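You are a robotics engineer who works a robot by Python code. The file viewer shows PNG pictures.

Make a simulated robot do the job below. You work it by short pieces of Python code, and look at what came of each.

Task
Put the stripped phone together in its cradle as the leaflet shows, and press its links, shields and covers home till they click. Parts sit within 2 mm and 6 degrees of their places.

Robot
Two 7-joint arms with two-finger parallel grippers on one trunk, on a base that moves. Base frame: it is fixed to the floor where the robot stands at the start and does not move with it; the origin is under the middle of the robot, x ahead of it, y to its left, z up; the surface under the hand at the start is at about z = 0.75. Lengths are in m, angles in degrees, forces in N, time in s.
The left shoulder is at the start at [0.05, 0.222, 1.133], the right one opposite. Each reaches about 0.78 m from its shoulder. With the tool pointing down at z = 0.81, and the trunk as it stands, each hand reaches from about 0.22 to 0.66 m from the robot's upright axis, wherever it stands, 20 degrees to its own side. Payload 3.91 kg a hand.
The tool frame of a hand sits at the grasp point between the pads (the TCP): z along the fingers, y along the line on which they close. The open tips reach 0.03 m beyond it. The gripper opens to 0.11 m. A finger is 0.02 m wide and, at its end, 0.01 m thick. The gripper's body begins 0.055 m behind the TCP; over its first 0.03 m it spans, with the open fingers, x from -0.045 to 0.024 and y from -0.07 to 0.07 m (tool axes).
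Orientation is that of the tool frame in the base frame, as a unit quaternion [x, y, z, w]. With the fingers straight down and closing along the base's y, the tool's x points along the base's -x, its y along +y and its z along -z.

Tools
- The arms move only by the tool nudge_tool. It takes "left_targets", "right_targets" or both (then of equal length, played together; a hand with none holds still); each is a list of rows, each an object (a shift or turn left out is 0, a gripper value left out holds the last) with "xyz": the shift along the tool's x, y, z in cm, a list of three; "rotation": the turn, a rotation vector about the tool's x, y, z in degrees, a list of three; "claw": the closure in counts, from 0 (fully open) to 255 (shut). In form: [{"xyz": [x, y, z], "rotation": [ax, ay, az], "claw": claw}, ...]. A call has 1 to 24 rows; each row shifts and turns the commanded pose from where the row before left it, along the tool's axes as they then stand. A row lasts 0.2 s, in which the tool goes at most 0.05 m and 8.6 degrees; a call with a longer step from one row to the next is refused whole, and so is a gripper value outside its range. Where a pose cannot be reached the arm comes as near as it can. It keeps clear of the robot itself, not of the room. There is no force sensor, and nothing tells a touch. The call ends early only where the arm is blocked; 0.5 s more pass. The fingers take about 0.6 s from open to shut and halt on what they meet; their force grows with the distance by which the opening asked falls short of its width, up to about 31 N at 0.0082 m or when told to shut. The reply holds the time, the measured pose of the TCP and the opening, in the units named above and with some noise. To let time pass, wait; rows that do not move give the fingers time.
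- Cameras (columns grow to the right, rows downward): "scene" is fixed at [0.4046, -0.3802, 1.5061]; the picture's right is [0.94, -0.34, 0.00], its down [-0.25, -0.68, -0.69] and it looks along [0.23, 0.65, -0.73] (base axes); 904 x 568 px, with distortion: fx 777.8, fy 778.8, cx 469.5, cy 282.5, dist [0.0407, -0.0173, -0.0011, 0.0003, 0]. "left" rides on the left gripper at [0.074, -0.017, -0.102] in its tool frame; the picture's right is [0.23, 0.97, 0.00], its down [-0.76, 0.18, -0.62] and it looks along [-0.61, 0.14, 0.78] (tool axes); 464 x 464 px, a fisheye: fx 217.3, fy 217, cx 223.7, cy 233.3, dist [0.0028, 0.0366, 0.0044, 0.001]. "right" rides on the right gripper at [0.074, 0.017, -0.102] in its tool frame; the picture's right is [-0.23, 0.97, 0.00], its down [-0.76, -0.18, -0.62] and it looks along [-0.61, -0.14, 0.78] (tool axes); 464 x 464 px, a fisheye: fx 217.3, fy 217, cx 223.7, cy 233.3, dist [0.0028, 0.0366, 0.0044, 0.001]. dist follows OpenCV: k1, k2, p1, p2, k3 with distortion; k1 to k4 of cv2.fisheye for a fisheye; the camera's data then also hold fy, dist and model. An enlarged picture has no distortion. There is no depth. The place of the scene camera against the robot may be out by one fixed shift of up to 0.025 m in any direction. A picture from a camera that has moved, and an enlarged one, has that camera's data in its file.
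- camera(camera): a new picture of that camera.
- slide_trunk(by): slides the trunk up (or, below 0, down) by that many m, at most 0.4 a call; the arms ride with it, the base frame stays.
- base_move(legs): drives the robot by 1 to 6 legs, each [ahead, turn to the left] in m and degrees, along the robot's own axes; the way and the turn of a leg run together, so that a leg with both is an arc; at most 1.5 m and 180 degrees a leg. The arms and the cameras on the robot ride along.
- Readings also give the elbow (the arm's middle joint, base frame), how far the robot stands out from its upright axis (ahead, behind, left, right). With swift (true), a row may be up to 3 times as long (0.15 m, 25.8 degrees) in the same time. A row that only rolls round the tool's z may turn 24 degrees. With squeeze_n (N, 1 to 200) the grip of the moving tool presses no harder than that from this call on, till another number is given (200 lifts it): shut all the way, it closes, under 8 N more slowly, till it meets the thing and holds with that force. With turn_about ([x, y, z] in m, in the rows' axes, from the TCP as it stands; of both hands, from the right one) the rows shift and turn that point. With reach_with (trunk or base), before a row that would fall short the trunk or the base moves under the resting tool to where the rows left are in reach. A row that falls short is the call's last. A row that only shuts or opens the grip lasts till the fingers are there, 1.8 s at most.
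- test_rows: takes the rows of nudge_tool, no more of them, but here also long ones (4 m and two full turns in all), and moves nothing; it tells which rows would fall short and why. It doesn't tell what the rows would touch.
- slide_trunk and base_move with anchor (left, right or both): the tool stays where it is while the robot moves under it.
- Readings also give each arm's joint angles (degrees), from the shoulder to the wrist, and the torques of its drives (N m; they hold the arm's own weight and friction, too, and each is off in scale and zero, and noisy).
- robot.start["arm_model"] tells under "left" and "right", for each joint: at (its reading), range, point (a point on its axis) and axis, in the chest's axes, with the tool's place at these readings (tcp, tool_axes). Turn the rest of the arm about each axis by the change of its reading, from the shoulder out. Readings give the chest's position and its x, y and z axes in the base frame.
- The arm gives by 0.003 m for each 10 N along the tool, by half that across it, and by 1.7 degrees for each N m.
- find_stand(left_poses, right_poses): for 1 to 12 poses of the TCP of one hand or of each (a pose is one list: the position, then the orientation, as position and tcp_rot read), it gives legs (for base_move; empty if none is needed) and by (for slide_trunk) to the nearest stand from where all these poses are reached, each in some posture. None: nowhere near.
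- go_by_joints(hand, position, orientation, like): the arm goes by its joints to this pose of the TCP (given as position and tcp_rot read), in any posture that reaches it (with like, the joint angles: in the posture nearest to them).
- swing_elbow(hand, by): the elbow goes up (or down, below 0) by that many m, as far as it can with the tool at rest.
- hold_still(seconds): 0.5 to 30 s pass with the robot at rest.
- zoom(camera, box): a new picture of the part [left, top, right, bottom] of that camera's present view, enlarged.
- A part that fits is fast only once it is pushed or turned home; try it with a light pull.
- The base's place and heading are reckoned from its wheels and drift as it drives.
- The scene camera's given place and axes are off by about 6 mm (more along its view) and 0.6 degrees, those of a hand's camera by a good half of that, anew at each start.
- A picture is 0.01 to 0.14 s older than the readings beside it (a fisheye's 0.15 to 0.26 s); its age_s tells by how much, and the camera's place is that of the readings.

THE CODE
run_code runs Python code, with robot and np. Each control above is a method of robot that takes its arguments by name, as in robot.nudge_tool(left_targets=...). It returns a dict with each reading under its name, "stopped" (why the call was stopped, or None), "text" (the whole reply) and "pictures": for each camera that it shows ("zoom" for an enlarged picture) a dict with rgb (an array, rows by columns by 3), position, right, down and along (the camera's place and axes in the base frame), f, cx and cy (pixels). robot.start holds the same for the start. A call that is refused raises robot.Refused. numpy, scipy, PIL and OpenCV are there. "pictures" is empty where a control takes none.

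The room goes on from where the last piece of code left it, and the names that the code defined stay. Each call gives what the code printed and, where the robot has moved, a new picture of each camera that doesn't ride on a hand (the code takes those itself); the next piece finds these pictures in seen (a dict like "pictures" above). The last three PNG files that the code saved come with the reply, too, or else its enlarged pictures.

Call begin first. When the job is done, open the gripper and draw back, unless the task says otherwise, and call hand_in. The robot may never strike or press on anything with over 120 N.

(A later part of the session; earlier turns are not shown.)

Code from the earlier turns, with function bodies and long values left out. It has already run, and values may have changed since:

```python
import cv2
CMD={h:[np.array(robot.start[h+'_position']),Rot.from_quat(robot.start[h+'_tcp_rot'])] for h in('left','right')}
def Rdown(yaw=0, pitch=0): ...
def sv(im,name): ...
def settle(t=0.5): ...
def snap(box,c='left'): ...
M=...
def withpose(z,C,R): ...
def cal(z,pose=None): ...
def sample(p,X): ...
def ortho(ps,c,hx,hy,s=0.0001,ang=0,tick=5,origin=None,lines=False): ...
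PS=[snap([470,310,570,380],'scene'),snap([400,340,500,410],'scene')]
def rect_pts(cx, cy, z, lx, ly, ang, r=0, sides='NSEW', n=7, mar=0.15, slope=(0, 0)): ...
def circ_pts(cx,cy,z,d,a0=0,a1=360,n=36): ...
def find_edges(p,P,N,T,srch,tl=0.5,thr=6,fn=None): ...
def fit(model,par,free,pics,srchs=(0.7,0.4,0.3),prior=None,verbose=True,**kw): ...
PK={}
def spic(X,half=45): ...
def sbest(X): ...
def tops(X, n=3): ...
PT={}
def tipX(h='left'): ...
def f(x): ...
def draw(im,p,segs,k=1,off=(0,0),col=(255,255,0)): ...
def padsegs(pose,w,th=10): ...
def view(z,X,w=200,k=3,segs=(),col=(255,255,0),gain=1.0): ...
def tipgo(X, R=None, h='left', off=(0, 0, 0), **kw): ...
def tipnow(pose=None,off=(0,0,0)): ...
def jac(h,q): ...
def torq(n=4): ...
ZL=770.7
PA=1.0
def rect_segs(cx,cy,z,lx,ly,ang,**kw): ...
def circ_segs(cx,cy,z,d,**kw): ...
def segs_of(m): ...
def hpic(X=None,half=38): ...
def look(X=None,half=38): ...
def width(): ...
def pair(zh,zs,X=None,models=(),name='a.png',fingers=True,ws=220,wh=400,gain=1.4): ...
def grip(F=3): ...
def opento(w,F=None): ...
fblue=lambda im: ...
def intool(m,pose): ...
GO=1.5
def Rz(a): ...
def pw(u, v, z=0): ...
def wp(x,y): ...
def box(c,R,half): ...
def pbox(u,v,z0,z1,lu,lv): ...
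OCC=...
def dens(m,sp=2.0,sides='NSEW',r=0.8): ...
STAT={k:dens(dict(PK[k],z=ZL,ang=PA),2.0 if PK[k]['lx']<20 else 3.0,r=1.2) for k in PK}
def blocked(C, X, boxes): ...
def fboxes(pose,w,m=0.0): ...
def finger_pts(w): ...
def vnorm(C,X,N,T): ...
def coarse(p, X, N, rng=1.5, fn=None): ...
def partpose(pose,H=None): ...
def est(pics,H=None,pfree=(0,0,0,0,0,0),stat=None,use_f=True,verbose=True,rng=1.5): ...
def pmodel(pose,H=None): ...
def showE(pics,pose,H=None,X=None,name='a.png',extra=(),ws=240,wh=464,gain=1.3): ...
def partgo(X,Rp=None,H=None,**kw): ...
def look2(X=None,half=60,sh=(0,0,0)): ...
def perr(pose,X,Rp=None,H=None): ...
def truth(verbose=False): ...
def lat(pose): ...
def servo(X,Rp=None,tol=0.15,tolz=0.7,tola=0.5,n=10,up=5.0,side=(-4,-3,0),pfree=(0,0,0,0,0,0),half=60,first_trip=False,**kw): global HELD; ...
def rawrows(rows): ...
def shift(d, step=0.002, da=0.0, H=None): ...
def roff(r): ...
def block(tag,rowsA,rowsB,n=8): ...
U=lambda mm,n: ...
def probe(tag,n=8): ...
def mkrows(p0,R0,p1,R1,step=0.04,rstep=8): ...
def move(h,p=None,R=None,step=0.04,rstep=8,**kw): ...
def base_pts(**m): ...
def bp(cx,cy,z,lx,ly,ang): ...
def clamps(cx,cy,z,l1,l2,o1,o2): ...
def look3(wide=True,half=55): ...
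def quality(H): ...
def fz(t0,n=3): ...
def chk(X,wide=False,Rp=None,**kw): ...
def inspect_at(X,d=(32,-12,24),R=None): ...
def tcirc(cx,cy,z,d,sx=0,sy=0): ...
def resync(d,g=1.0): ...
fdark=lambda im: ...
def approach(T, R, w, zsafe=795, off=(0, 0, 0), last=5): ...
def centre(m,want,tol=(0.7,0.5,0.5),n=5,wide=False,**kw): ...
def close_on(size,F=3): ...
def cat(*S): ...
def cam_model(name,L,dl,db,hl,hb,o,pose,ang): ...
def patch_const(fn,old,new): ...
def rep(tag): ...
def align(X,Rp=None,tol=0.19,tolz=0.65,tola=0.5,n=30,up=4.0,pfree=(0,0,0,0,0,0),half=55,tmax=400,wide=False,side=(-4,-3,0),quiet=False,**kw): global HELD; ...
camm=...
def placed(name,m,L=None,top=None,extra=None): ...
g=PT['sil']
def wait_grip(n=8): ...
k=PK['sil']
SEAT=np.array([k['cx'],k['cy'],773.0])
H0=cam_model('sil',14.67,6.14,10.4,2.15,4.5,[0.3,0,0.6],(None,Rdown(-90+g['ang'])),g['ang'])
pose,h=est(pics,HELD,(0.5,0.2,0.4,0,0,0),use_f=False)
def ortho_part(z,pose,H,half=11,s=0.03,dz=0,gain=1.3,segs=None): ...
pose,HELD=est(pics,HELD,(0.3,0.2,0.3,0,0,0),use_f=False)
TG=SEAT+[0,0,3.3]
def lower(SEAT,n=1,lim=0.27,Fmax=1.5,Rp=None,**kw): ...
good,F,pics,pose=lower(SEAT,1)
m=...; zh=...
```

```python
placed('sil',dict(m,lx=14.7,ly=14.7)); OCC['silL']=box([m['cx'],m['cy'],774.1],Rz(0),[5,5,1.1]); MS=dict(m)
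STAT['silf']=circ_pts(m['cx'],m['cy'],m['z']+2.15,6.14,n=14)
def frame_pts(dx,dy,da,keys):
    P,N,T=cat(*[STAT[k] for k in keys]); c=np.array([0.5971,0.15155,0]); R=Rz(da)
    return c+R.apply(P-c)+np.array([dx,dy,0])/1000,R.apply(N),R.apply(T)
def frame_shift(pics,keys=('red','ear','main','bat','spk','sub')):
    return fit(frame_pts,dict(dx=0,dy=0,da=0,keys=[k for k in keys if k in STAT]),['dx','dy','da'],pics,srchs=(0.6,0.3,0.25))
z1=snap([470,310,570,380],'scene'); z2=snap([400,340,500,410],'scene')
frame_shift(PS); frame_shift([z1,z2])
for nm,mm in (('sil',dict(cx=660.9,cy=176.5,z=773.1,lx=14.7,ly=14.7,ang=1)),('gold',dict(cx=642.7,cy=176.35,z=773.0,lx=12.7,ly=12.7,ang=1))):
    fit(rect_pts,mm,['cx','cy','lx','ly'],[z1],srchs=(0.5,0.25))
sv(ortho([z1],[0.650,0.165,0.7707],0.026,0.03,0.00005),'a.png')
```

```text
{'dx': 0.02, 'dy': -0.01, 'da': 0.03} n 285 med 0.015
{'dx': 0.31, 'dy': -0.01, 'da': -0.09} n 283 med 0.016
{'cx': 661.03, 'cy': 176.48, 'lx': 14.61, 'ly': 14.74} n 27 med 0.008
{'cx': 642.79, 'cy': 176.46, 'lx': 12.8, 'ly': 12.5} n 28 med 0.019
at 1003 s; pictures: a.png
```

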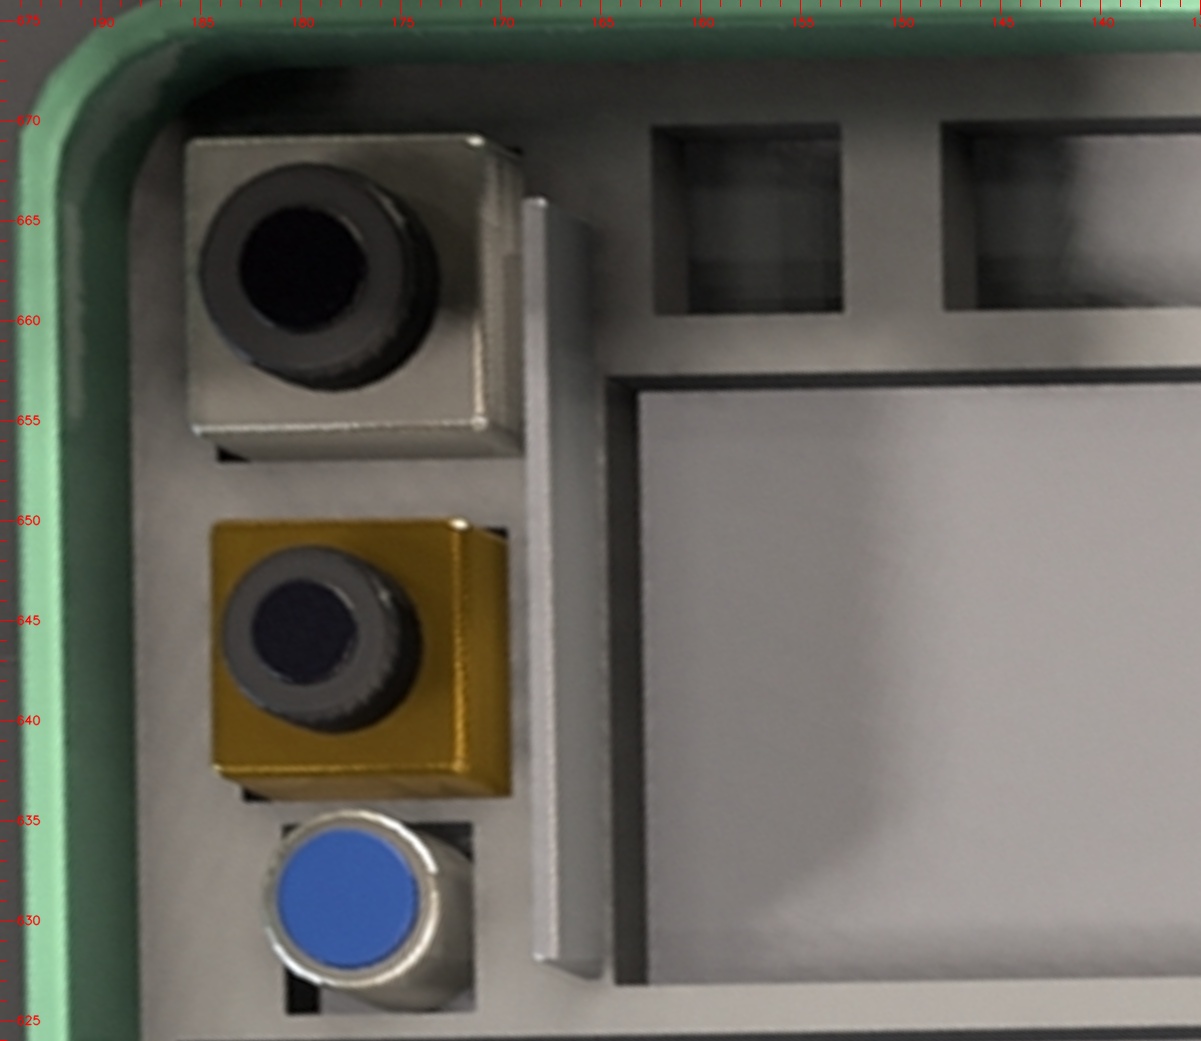

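```python
WORLD={'base','clamp','part'}; PHC=np.array([597.1,151.55,0.]); PHONE_ITEMS=[PK]
def apply_shift(dx,dy,da,skip=()):
    global PA,PHC
    R=Rz(da); c=PHC.copy(); d=np.array([dx,dy,0]); f=lambda X:c+R.apply(X-c)+d
    for k_ in STAT:
        if k_ in WORLD or k_ in skip or k_.startswith('w_'): continue
        P,N,T=STAT[k_]; STAT[k_]=(f(P*1000)/1000,R.apply(N),R.apply(T))
    for k_ in OCC:
        if k_[0]=='c' and k_[1].isdigit() or k_ in skip or k_.startswith('w_'): continue
        a,b_,h_=OCC[k_]; OCC[k_]=(f(a),R*b_,h_)
    for D in PHONE_ITEMS:
        for m_ in D.values():
            m_['cx'],m_['cy']=f(np.array([m_['cx'],m_['cy'],0]))[:2]
            if 'ang' in m_: m_['ang']+=da
    PA+=da; PHC=PHC+d
def pw(u,v,z=0): return PHC+Rz(PA).apply([u,v,z])
def wp(x,y): return Rz(-PA).apply(np.array([x,y,0])-PHC)[:2]
def frame_pts(dx,dy,da,S):
    P,N,T=S; c=PHC/1000; R=Rz(da)
    return c+R.apply(P-c)+np.array([dx,dy,0])/1000,R.apply(N),R.apply(T)
def frame_shift(pics,keys,verbose=True):
    P,N,T=cat(*[STAT[k_] for k_ in keys if k_ in STAT]); C=M['sC']*1000
    B=list(OCC.values()); ok=~blocked(C,P*1000,B)&~blocked(C,P*1000,fboxes(CMD['left'],width()+GO,2))
    return fit(frame_pts,dict(dx=0,dy=0,da=0,S=(P[ok],N[ok],T[ok])),['dx','dy','da'],pics,srchs=(0.6,0.3,0.25),verbose=verbose)
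s_=frame_shift([z1,z2],('red','ear','main','bat','spk','sub'))
apply_shift(s_['dx']-0.02,s_['dy']+0.01,s_['da']-0.03,skip=('bluf','goldf','silf','blu','gold','sil','goldL','silL'))
# rim points as the scene camera sees them now (bias-free reference for later)
P,N,T=cat(STAT['rimo'],STAT['rimi']); keep=[]
for z in (z1,z2):
    for i,X,g_ in find_edges(cal(z),P,N,T,0.35,thr=40): keep.append((X,N[i],T[i]))
REFRIM=tuple(np.array(a) for a in zip(*keep)); print(len(keep))
PHREF={'S':REFRIM}
def sync_phone(thr=0.04):
    zs=[snap([470,310,570,380],'scene'),snap([400,340,500,410],'scene')]
    P,N,T=PHREF['S']; ok=~blocked(M['sC']*1000,P*1000,fboxes(CMD['left'],width()+GO,3))
    s=fit(frame_pts,dict(dx=0,dy=0,da=0,S=(P[ok],N[ok],T[ok])),['dx','dy','da'],zs,srchs=(0.7,0.3,0.25),thr=30)
    if max(abs(s['dx']),abs(s['dy']),abs(s['da'])*1.3)>thr:
        PHREF['S']=frame_pts(s['dx'],s['dy'],s['da'],PHREF['S']); apply_shift(s['dx'],s['dy'],s['da'])
    return zs
sync_phone(); print(PHC,PA)
for k_ in ('red','ear','main'): print(k_,{a:round(float(b_),2) for a,b_ in PK[k_].items()})
```

```text
{'dx': 0.31, 'dy': -0.01, 'da': -0.09} n 265 med 0.016
248
{'dx': 0.0, 'dy': 0.0, 'da': 0.0} n 248 med 0.001
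[597.3893 151.5519   0.    ] 0.8847638822609671
red {'cx': 665.0, 'cy': 157.58, 'z': 770.79, 'lx': 9.5, 'ly': 9.5, 'ang': 0.83}
ear {'cx': 665.24, 'cy': 138.66, 'z': 770.74, 'lx': 9.37, 'ly': 18.46, 'ang': 0.95}
main {'cx': 642.3, 'cy': 142.34, 'z': 770.7, 'lx': 30.51, 'ly': 44.46, 'ang': 0.92}
at 1003 s; pictures: 2176_zoom.png, 2177_zoom.png
```

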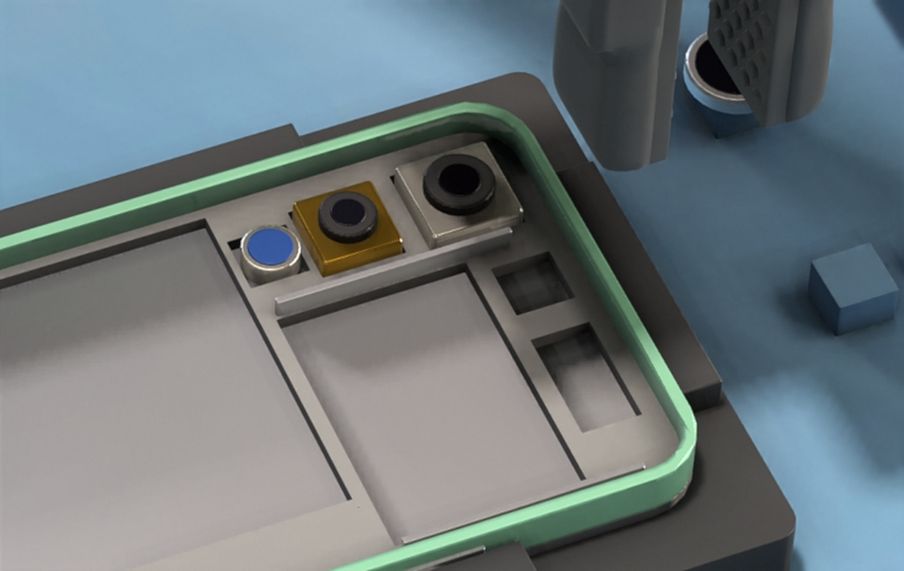

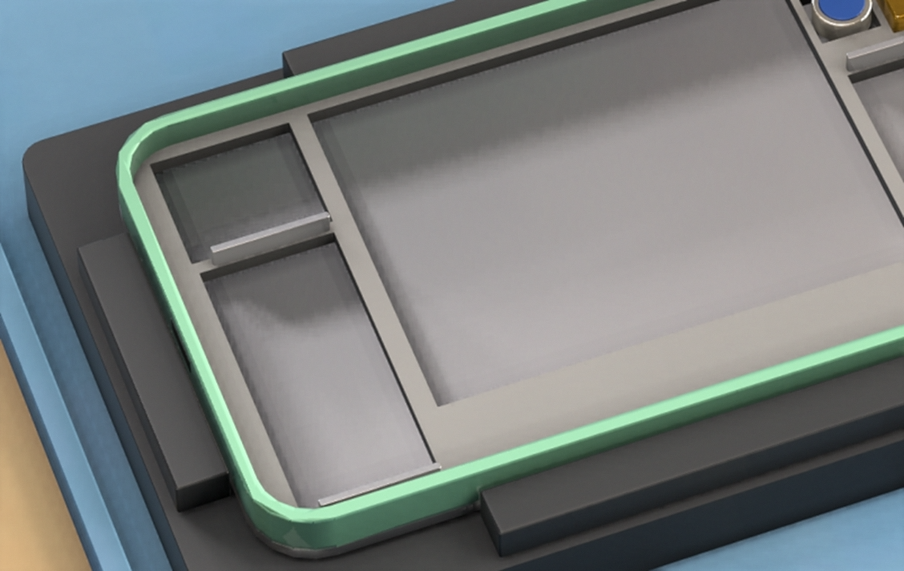

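```python
X=np.array([0.616,-0.017,0.761])
PED=fit(rect_pts,dict(cx=616,cy=-16.7,z=761,lx=13.3,ly=30,ang=1),['cx','cy','z','lx','ly'],[sbest(X)]+tops(X,5),srchs=(1.0,0.5,0.3))
fred=lambda im:im[...,0]-im[...,1]
g=PT['red']; X=np.array([g['cx'],g['cy'],g['z']])/1000
PT['redP']=fit(rect_pts,dict(g,lx=5,ly=5,z=758.2),['cx','cy','z','lx','ly','ang'],[sbest(X)]*2+tops(X,5),srchs=(0.5,0.3,0.25),fn=fred)
g=PT['red']=fit(rect_pts,g,['cx','cy','z','lx','ly','ang'],[sbest(X)]*2+tops(X,5),srchs=(0.4,0.25),fn=lambda im:-fred(im))
R=Rdown(g['ang'])
approach([g['cx'],g['cy'],764],R,12.5,off=(5.0,0,0),last=3)
STAT['part']=cat(dens(g,1.2,r=1.0),dens(PT['redP'],1.0,r=0.7)); STAT['w_ped']=dens(PED,2)
pics=look3(False); pose,_=est(pics,None); print(intool(g,pose))
showE(pics,pose,None,extra=[g,PED],ws=300)
```

```text
{'cx': 615.99, 'cy': -16.15, 'z': 760.87, 'lx': 12.94, 'ly': 30.99} n 140 med 0.057
{'cx': 634.81, 'cy': -17.34, 'z': 758.44, 'lx': 5.07, 'ly': 5.02, 'ang': -24.43} n 181 med 0.045
{'cx': 634.81, 'cy': -17.29, 'z': 757.94, 'lx': 8.98, 'ly': 8.99, 'ang': -24.3} n 185 med 0.04
  dtip [0.55 0.02 0.11] sd [0.12 0.05 0.31] drot [ 0.03  0.08 -0.18] [('ls', 72, 0.03)]
[ 5.4528 -0.2998  6.1975]
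at 1011 s; pictures: scene, a.png
```

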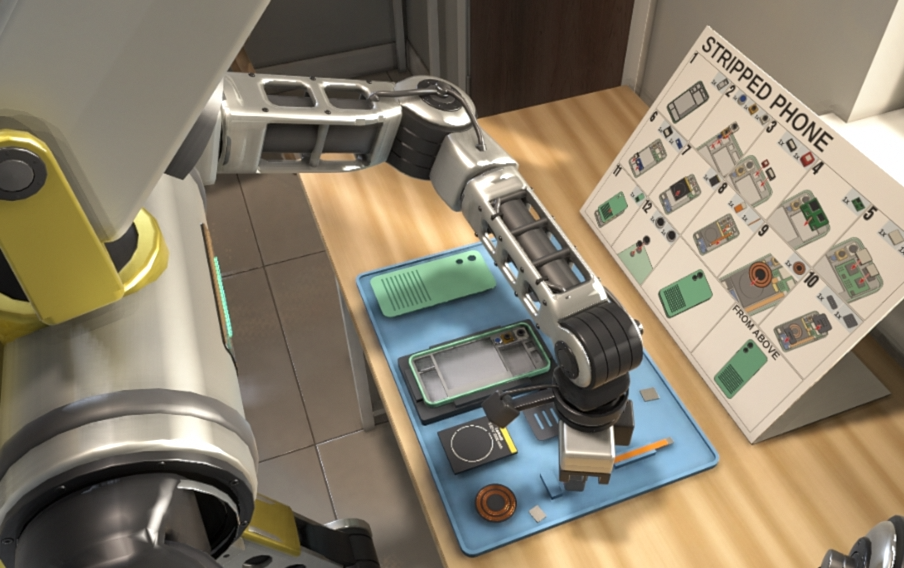

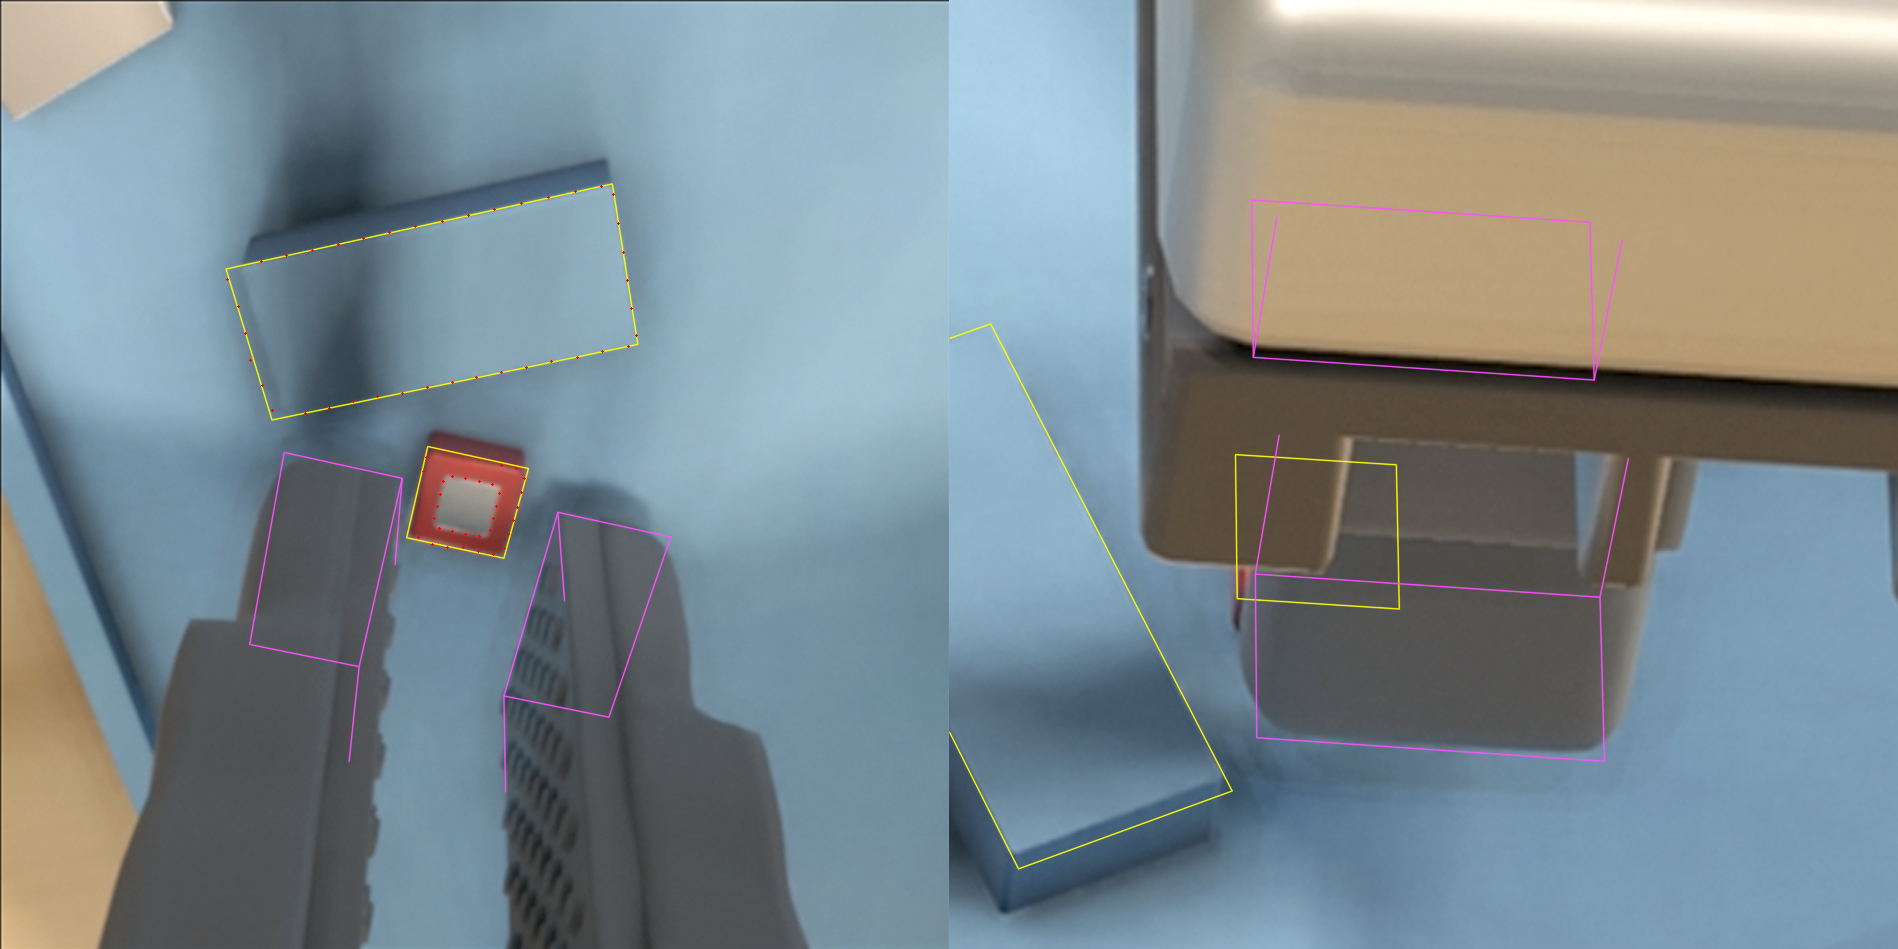

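```python
t0,_=torq(3); shift(R.apply([-0.3,0,0])+[0,0,-8.3],0.002); print('F',fz(t0).round(1))
pics=look3(False); pose,_=est(pics,None,use_f=False); o=intool(g,pose); print(o)
a=opento(5.8,2); b_=opento(2,3); print(a,b_)
def red_model(o,pose,ang):
    m=dict(cx=0,cy=0,z=0,lx=8.98,ly=8.98,ang=0); p_=dict(m,lx=5.05,ly=5.05,z=0.45)
    P,N,T=dens(m,0.9,r=1.0)
    return dict(name='red',t=np.array([o[0],0,o[2]]),R=pose[1].inv()*Rz(ang),pts=cat((P,-N,T),dens(p_,0.7,r=0.6)),fn=fred,
      segs=rect_segs(**m)+rect_segs(**p_),boxes=[([0,0,-2],[4.5,4.5,2.1])],h=4.2)
HELD=red_model(o,pose,g['ang']+90); STAT.pop('part')
shift([0,0,25],0.004); print(width())
partgo([690,25,780],Rz(1),step=0.02); partgo([690,25,760.2],Rz(1),step=0.003); settle()
pics=look3(False); pics[0]=hpic()
pose,h=est(pics,HELD,(0.5,0.3,0.5,2,2,2),use_f=True,stat=[]); HELD=h
print(partpose(pose)[0],np.degrees(partpose(pose)[1].as_rotvec()))
showE(pics,pose,h,name='b.png')
print(opento(12.5,3))
pics2=[hpic(),spic(tipX(),75)]; pics2[0]['pose']=pose
c,Rp=partpose(pose)
m=fit(rect_pts,dict(cx=c[0],cy=c[1],z=758.44,lx=5.05,ly=5.05,ang=1),['cx','cy','ang'],pics2[:1],srchs=(1.2,0.5,0.25),fn=fred)
showE(pics2,pose,None,extra=[m])
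```

```text
F [ 0.1 -0.  -0.3]
  dtip [ 0.44  0.38 -0.3 ] sd [0.13 0.06 0.26] drot [ 0.01  0.06 -0.14] [('ls', 71, 0.03)]
[ 5.5211 -0.5745 -2.5103]
7.8 7.8
7.8
  dtip [ 0.31 -0.5  -0.09] sd [0.34 0.44 0.83] drot [-0.    0.03 -0.07] [('lp', 38, 0.02), ('sf', 18, 0.02)]
  part in tool [ 5.47 -0.05 -2.66] dR [-0.49 -0.84  0.35] sd [0.22 0.07 0.42 1.68 0.91 0.96]
[690.2154  24.4513 760.3021] [-0.8846 -0.4603  0.6261]
12.1
{'cx': 690.4, 'cy': 24.32, 'ang': 0.74} n 28 med 0.034
at 1029 s; pictures: scene, b.png, a.png
```

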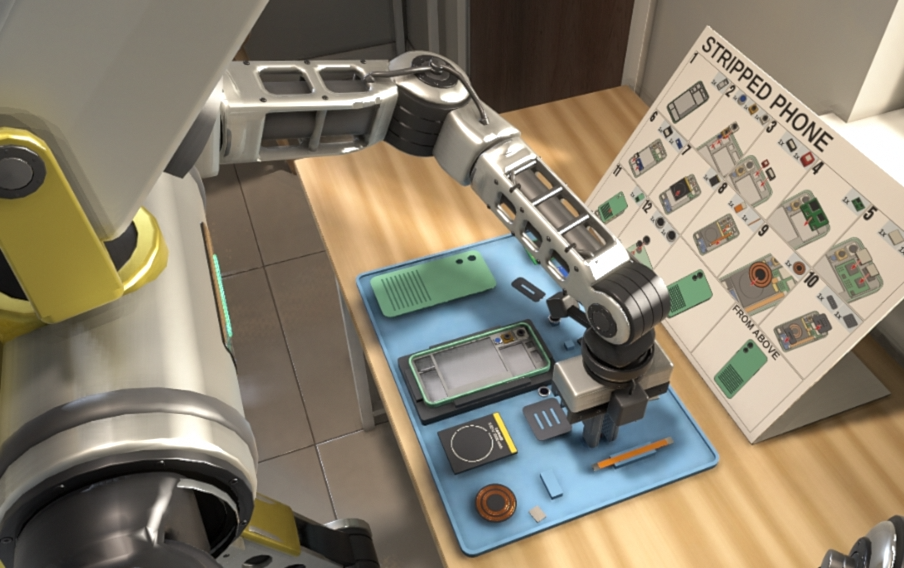

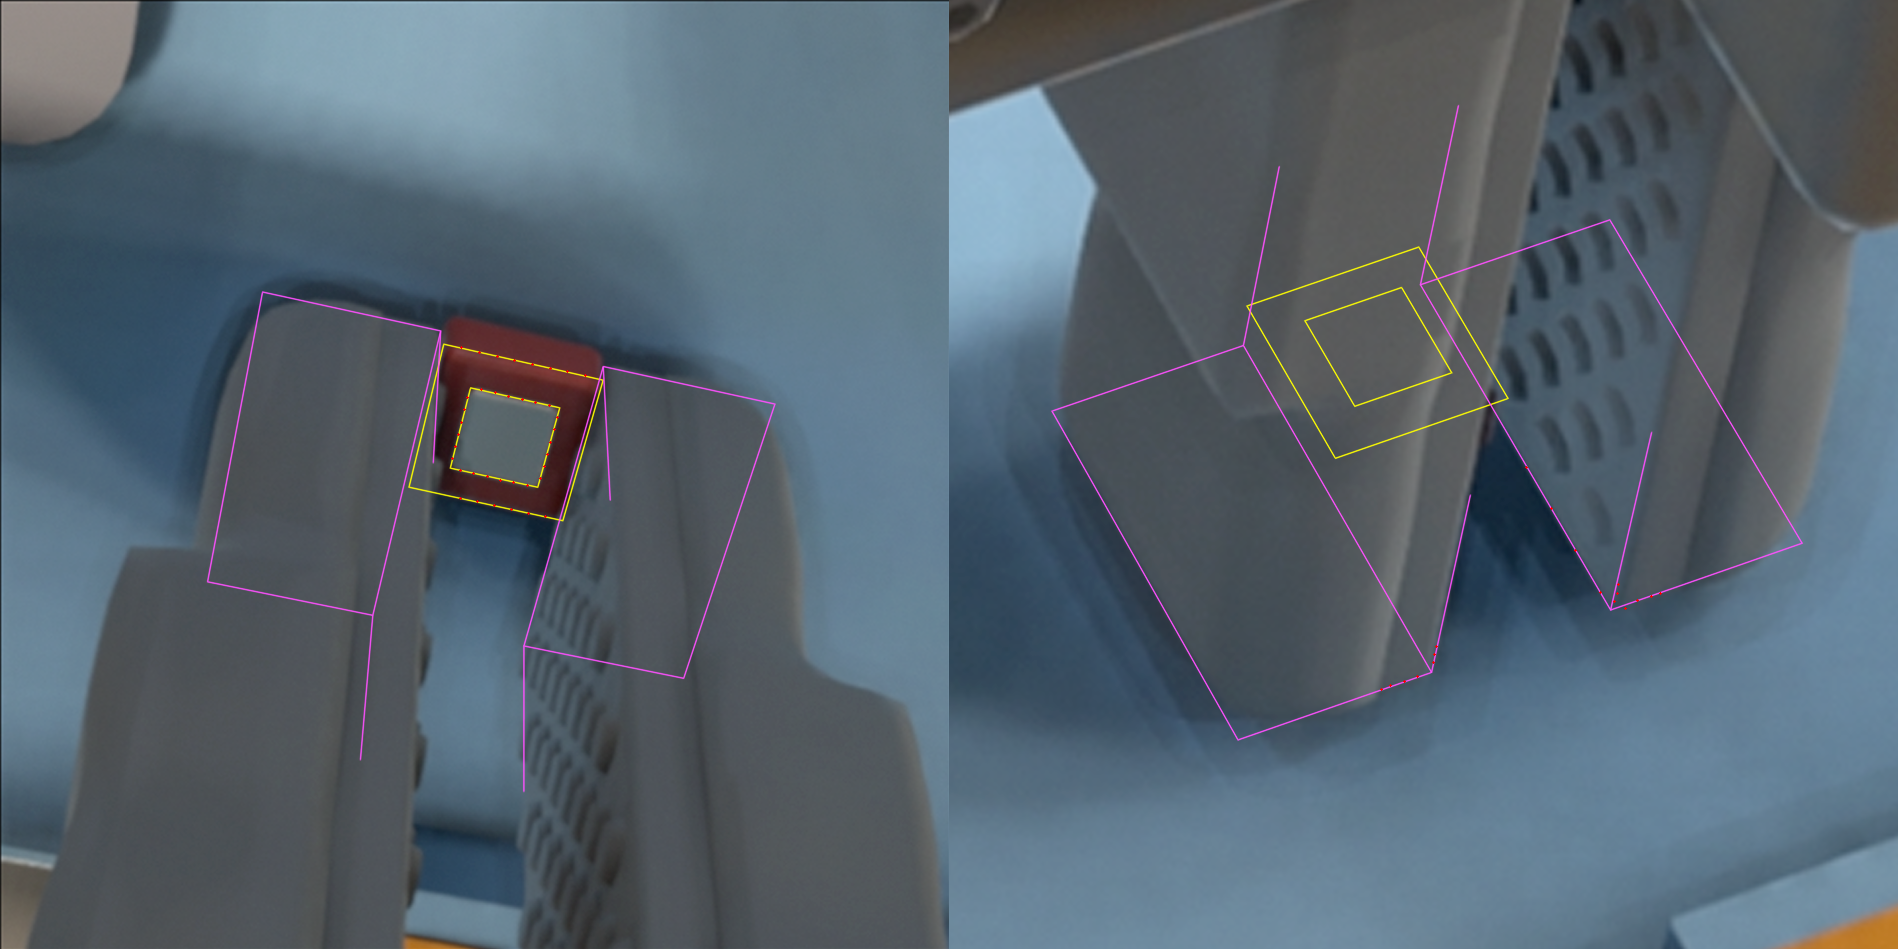

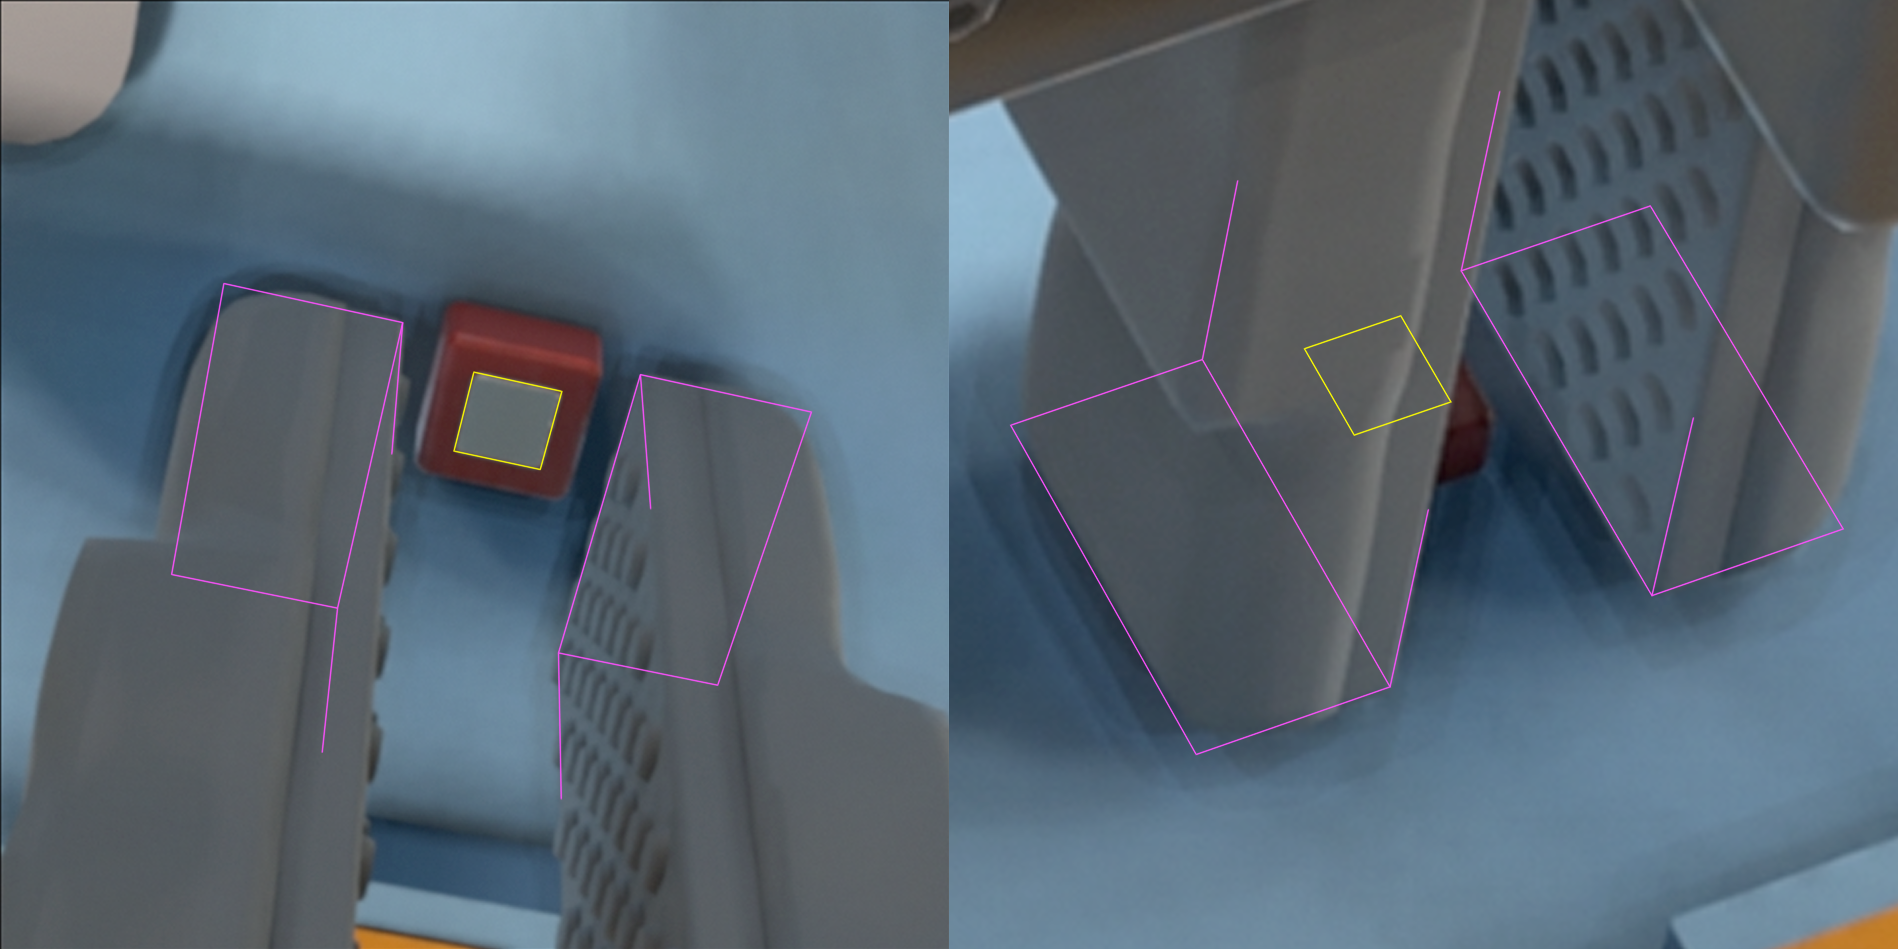

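```python
shift([0,0,8],0.004); shift([18,-14,8],0.01); settle()
X=np.array([m['cx'],m['cy'],758])/1000; zs=spic(X,75)
g=fit(rect_pts,dict(m),['cx','cy','ang'],[zs],srchs=(1.0,0.5,0.25),fn=fred)
PT['redP']=dict(g); g=PT['red']=dict(g,z=757.98,lx=8.98,ly=8.98)
STAT['part']=cat(dens(g,1.2,r=1.0),dens(PT['redP'],1.0,r=0.7))
approach([g['cx'],g['cy'],756.9],Rdown(-90+g['ang']),12.5,zsafe=775,off=(-4.5,0,0))
pics,pose,o=centre(g,[-4.5,0,-1.15],tol=(0.9,0.6,0.3),n=8)
print(opento(5.8,2),opento(2,3))
HELD=red_model(o,pose,g['ang']); STAT.pop('part')
shift([0,0,4],0.002); settle()
pics=look3(False); pics[0]=hpic()
pose,h=est(pics,HELD,(0.5,0.3,0.4,2,2,2),use_f=True,stat=[])
showE(pics,pose,h)
```

```text
{'cx': 690.34, 'cy': 24.7, 'ang': 1.0} n 28 med 0.007
  dtip [ 0.57 -0.33 -0.58] sd [0.04 0.04 0.07] drot [-0.02 -0.05  0.14] [('ls', 23, 0.03), ('sf', 21, 0.03)]
0 in tool [-4.14 -0.59 -1.62]
1 in tool [-4.69  0.2  -0.82]
2 in tool [-4.81  0.22 -0.68]
3 in tool [-4.04 -0.58 -1.76]
4 in tool [-4.46  0.39 -0.7 ]
5 in tool [-4.42  0.39 -1.71]
6 in tool [-4.91 -0.37 -0.91]
8.4 8.4
  dtip [ 0.06 -0.42 -0.18] sd [0.34 0.45 0.83] drot [-0.01  0.03  0.03] [('lp', 32, 0.03), ('sf', 13, 0.06), ('sp', 30, 0.04)]
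  part in tool [-4.93 -0.15 -2.45] dR [ 1.2  -0.66  0.13] sd [0.05 0.06 0.08 1.34 0.86 0.73]
at 1053 s; pictures: scene, a.png
```

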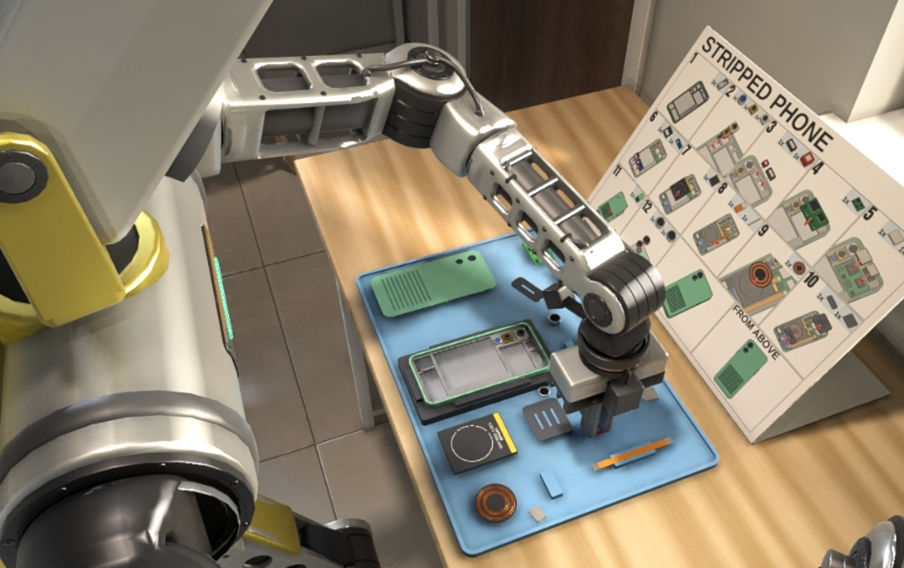

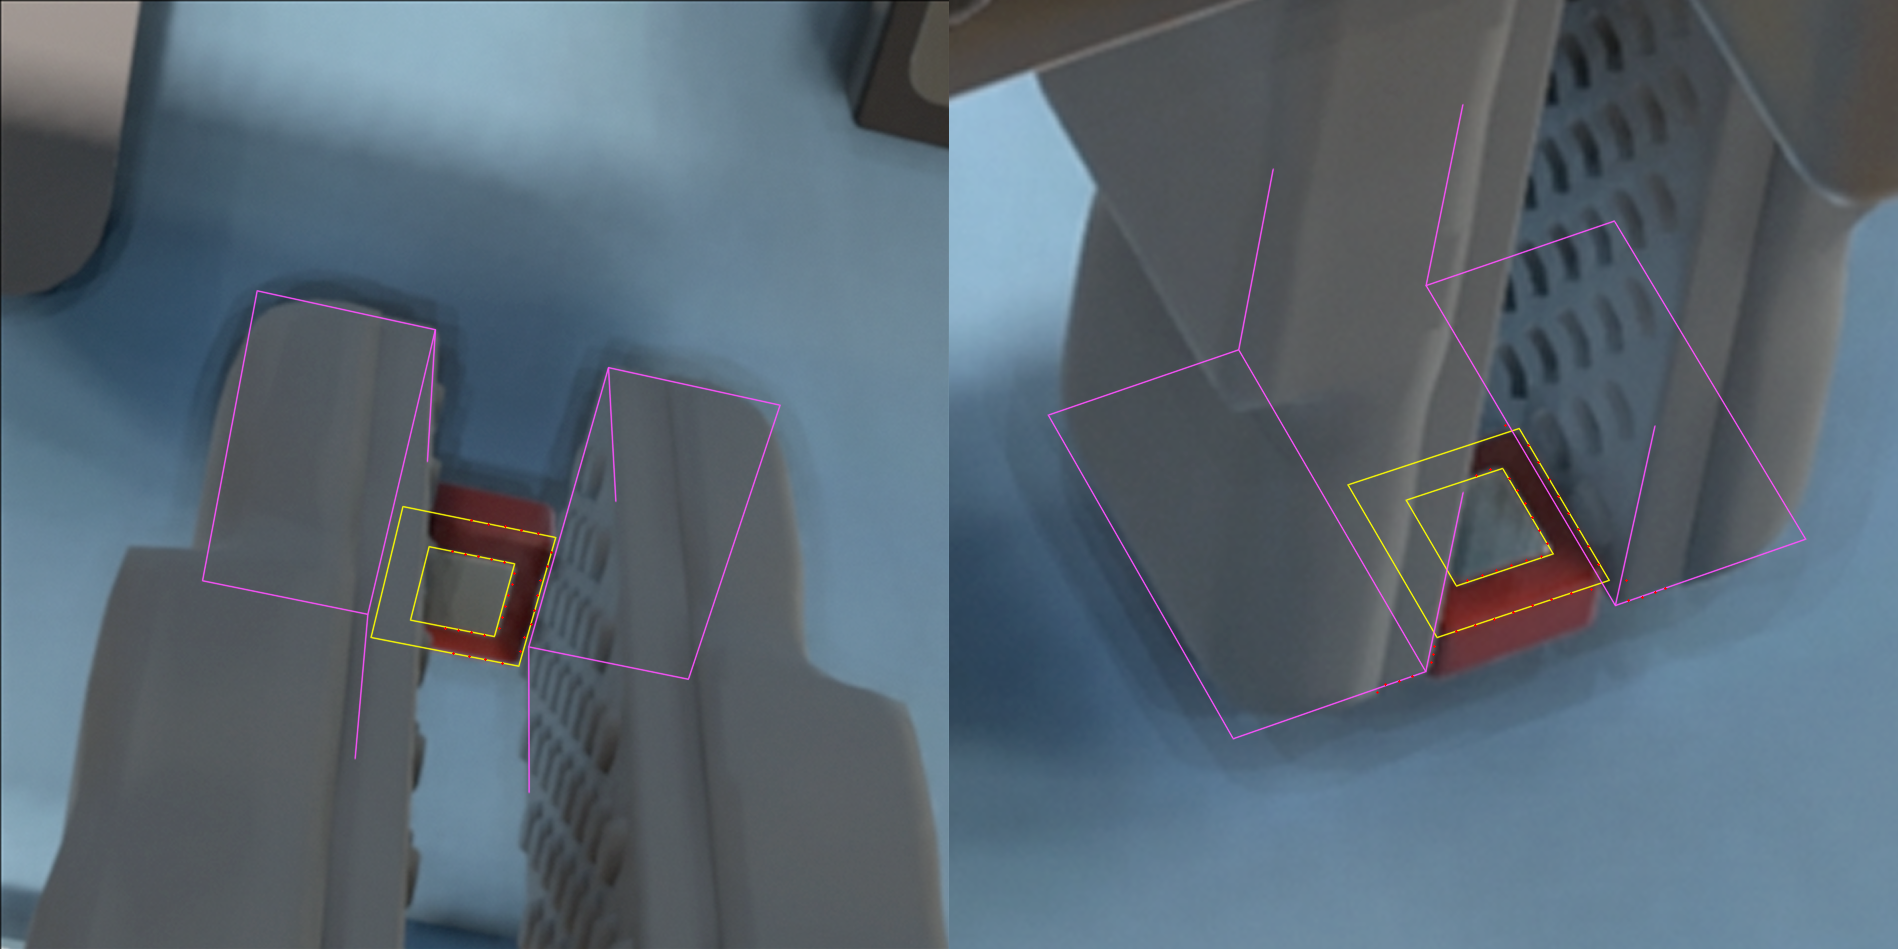

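```python
shift([0,0,-5],0.002); settle(); print(opento(12.5,3))
shift([0,0,1],0.002); settle()
def both(tag,H=None):
    pics=[hpic(),spic(tipX(),75)]
    c=tipnow(off=(-4.8,0,0)); H=H or dict(HELD,t=np.array([-4.8,0,tipnow()[2]-758]))
    pose,h=est(pics,H,(1,1,1,2,2,2),use_f=True,stat=[],verbose=False)
    print(tag,'w',round(width(),1),'in tool',h['t'].round(2),'part',partpose(pose,h)[0].round(2),'tip',tipnow(pose).round(2),quality(h))
    return pics,pose,h
p1,pose1,h1=both('open')
print(opento(5.8,2)); p2,pose2,h2=both('closed',h1)
print(opento(2,3)); p3,pose3,h3=both('firm',h2)
X=tipnow(off=(-4.8,0,0))/1000
sv(np.vstack([np.hstack([view(p[1],X,160,4,gain=1.3) for p in (p1,p2,p3)]),np.hstack([view(p[0],X,256,2.5,gain=1.3) for p in (p1,p2,p3)])]),'a.png')
```

```text
12.4
open w 12.4 in tool [-4.85 -0.05 -1.19] part [690.45  24.47 758.44] tip [690.42  29.33 757.25] {'lp': 47, 'sf': 21, 'sp': 38}
8.3
closed w 8.3 in tool [-4.93 -0.14 -1.49] part [690.49  24.4  758.83] tip [690.53  29.33 757.35] {'lp': 32, 'sf': 14, 'sp': 30}
8.3
firm w 8.3 in tool [-4.93 -0.16 -1.51] part [690.48  24.4  758.86] tip [690.54  29.33 757.35] {'lp': 32, 'sf': 15, 'sp': 30}
at 1063 s; pictures: scene, a.png
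```

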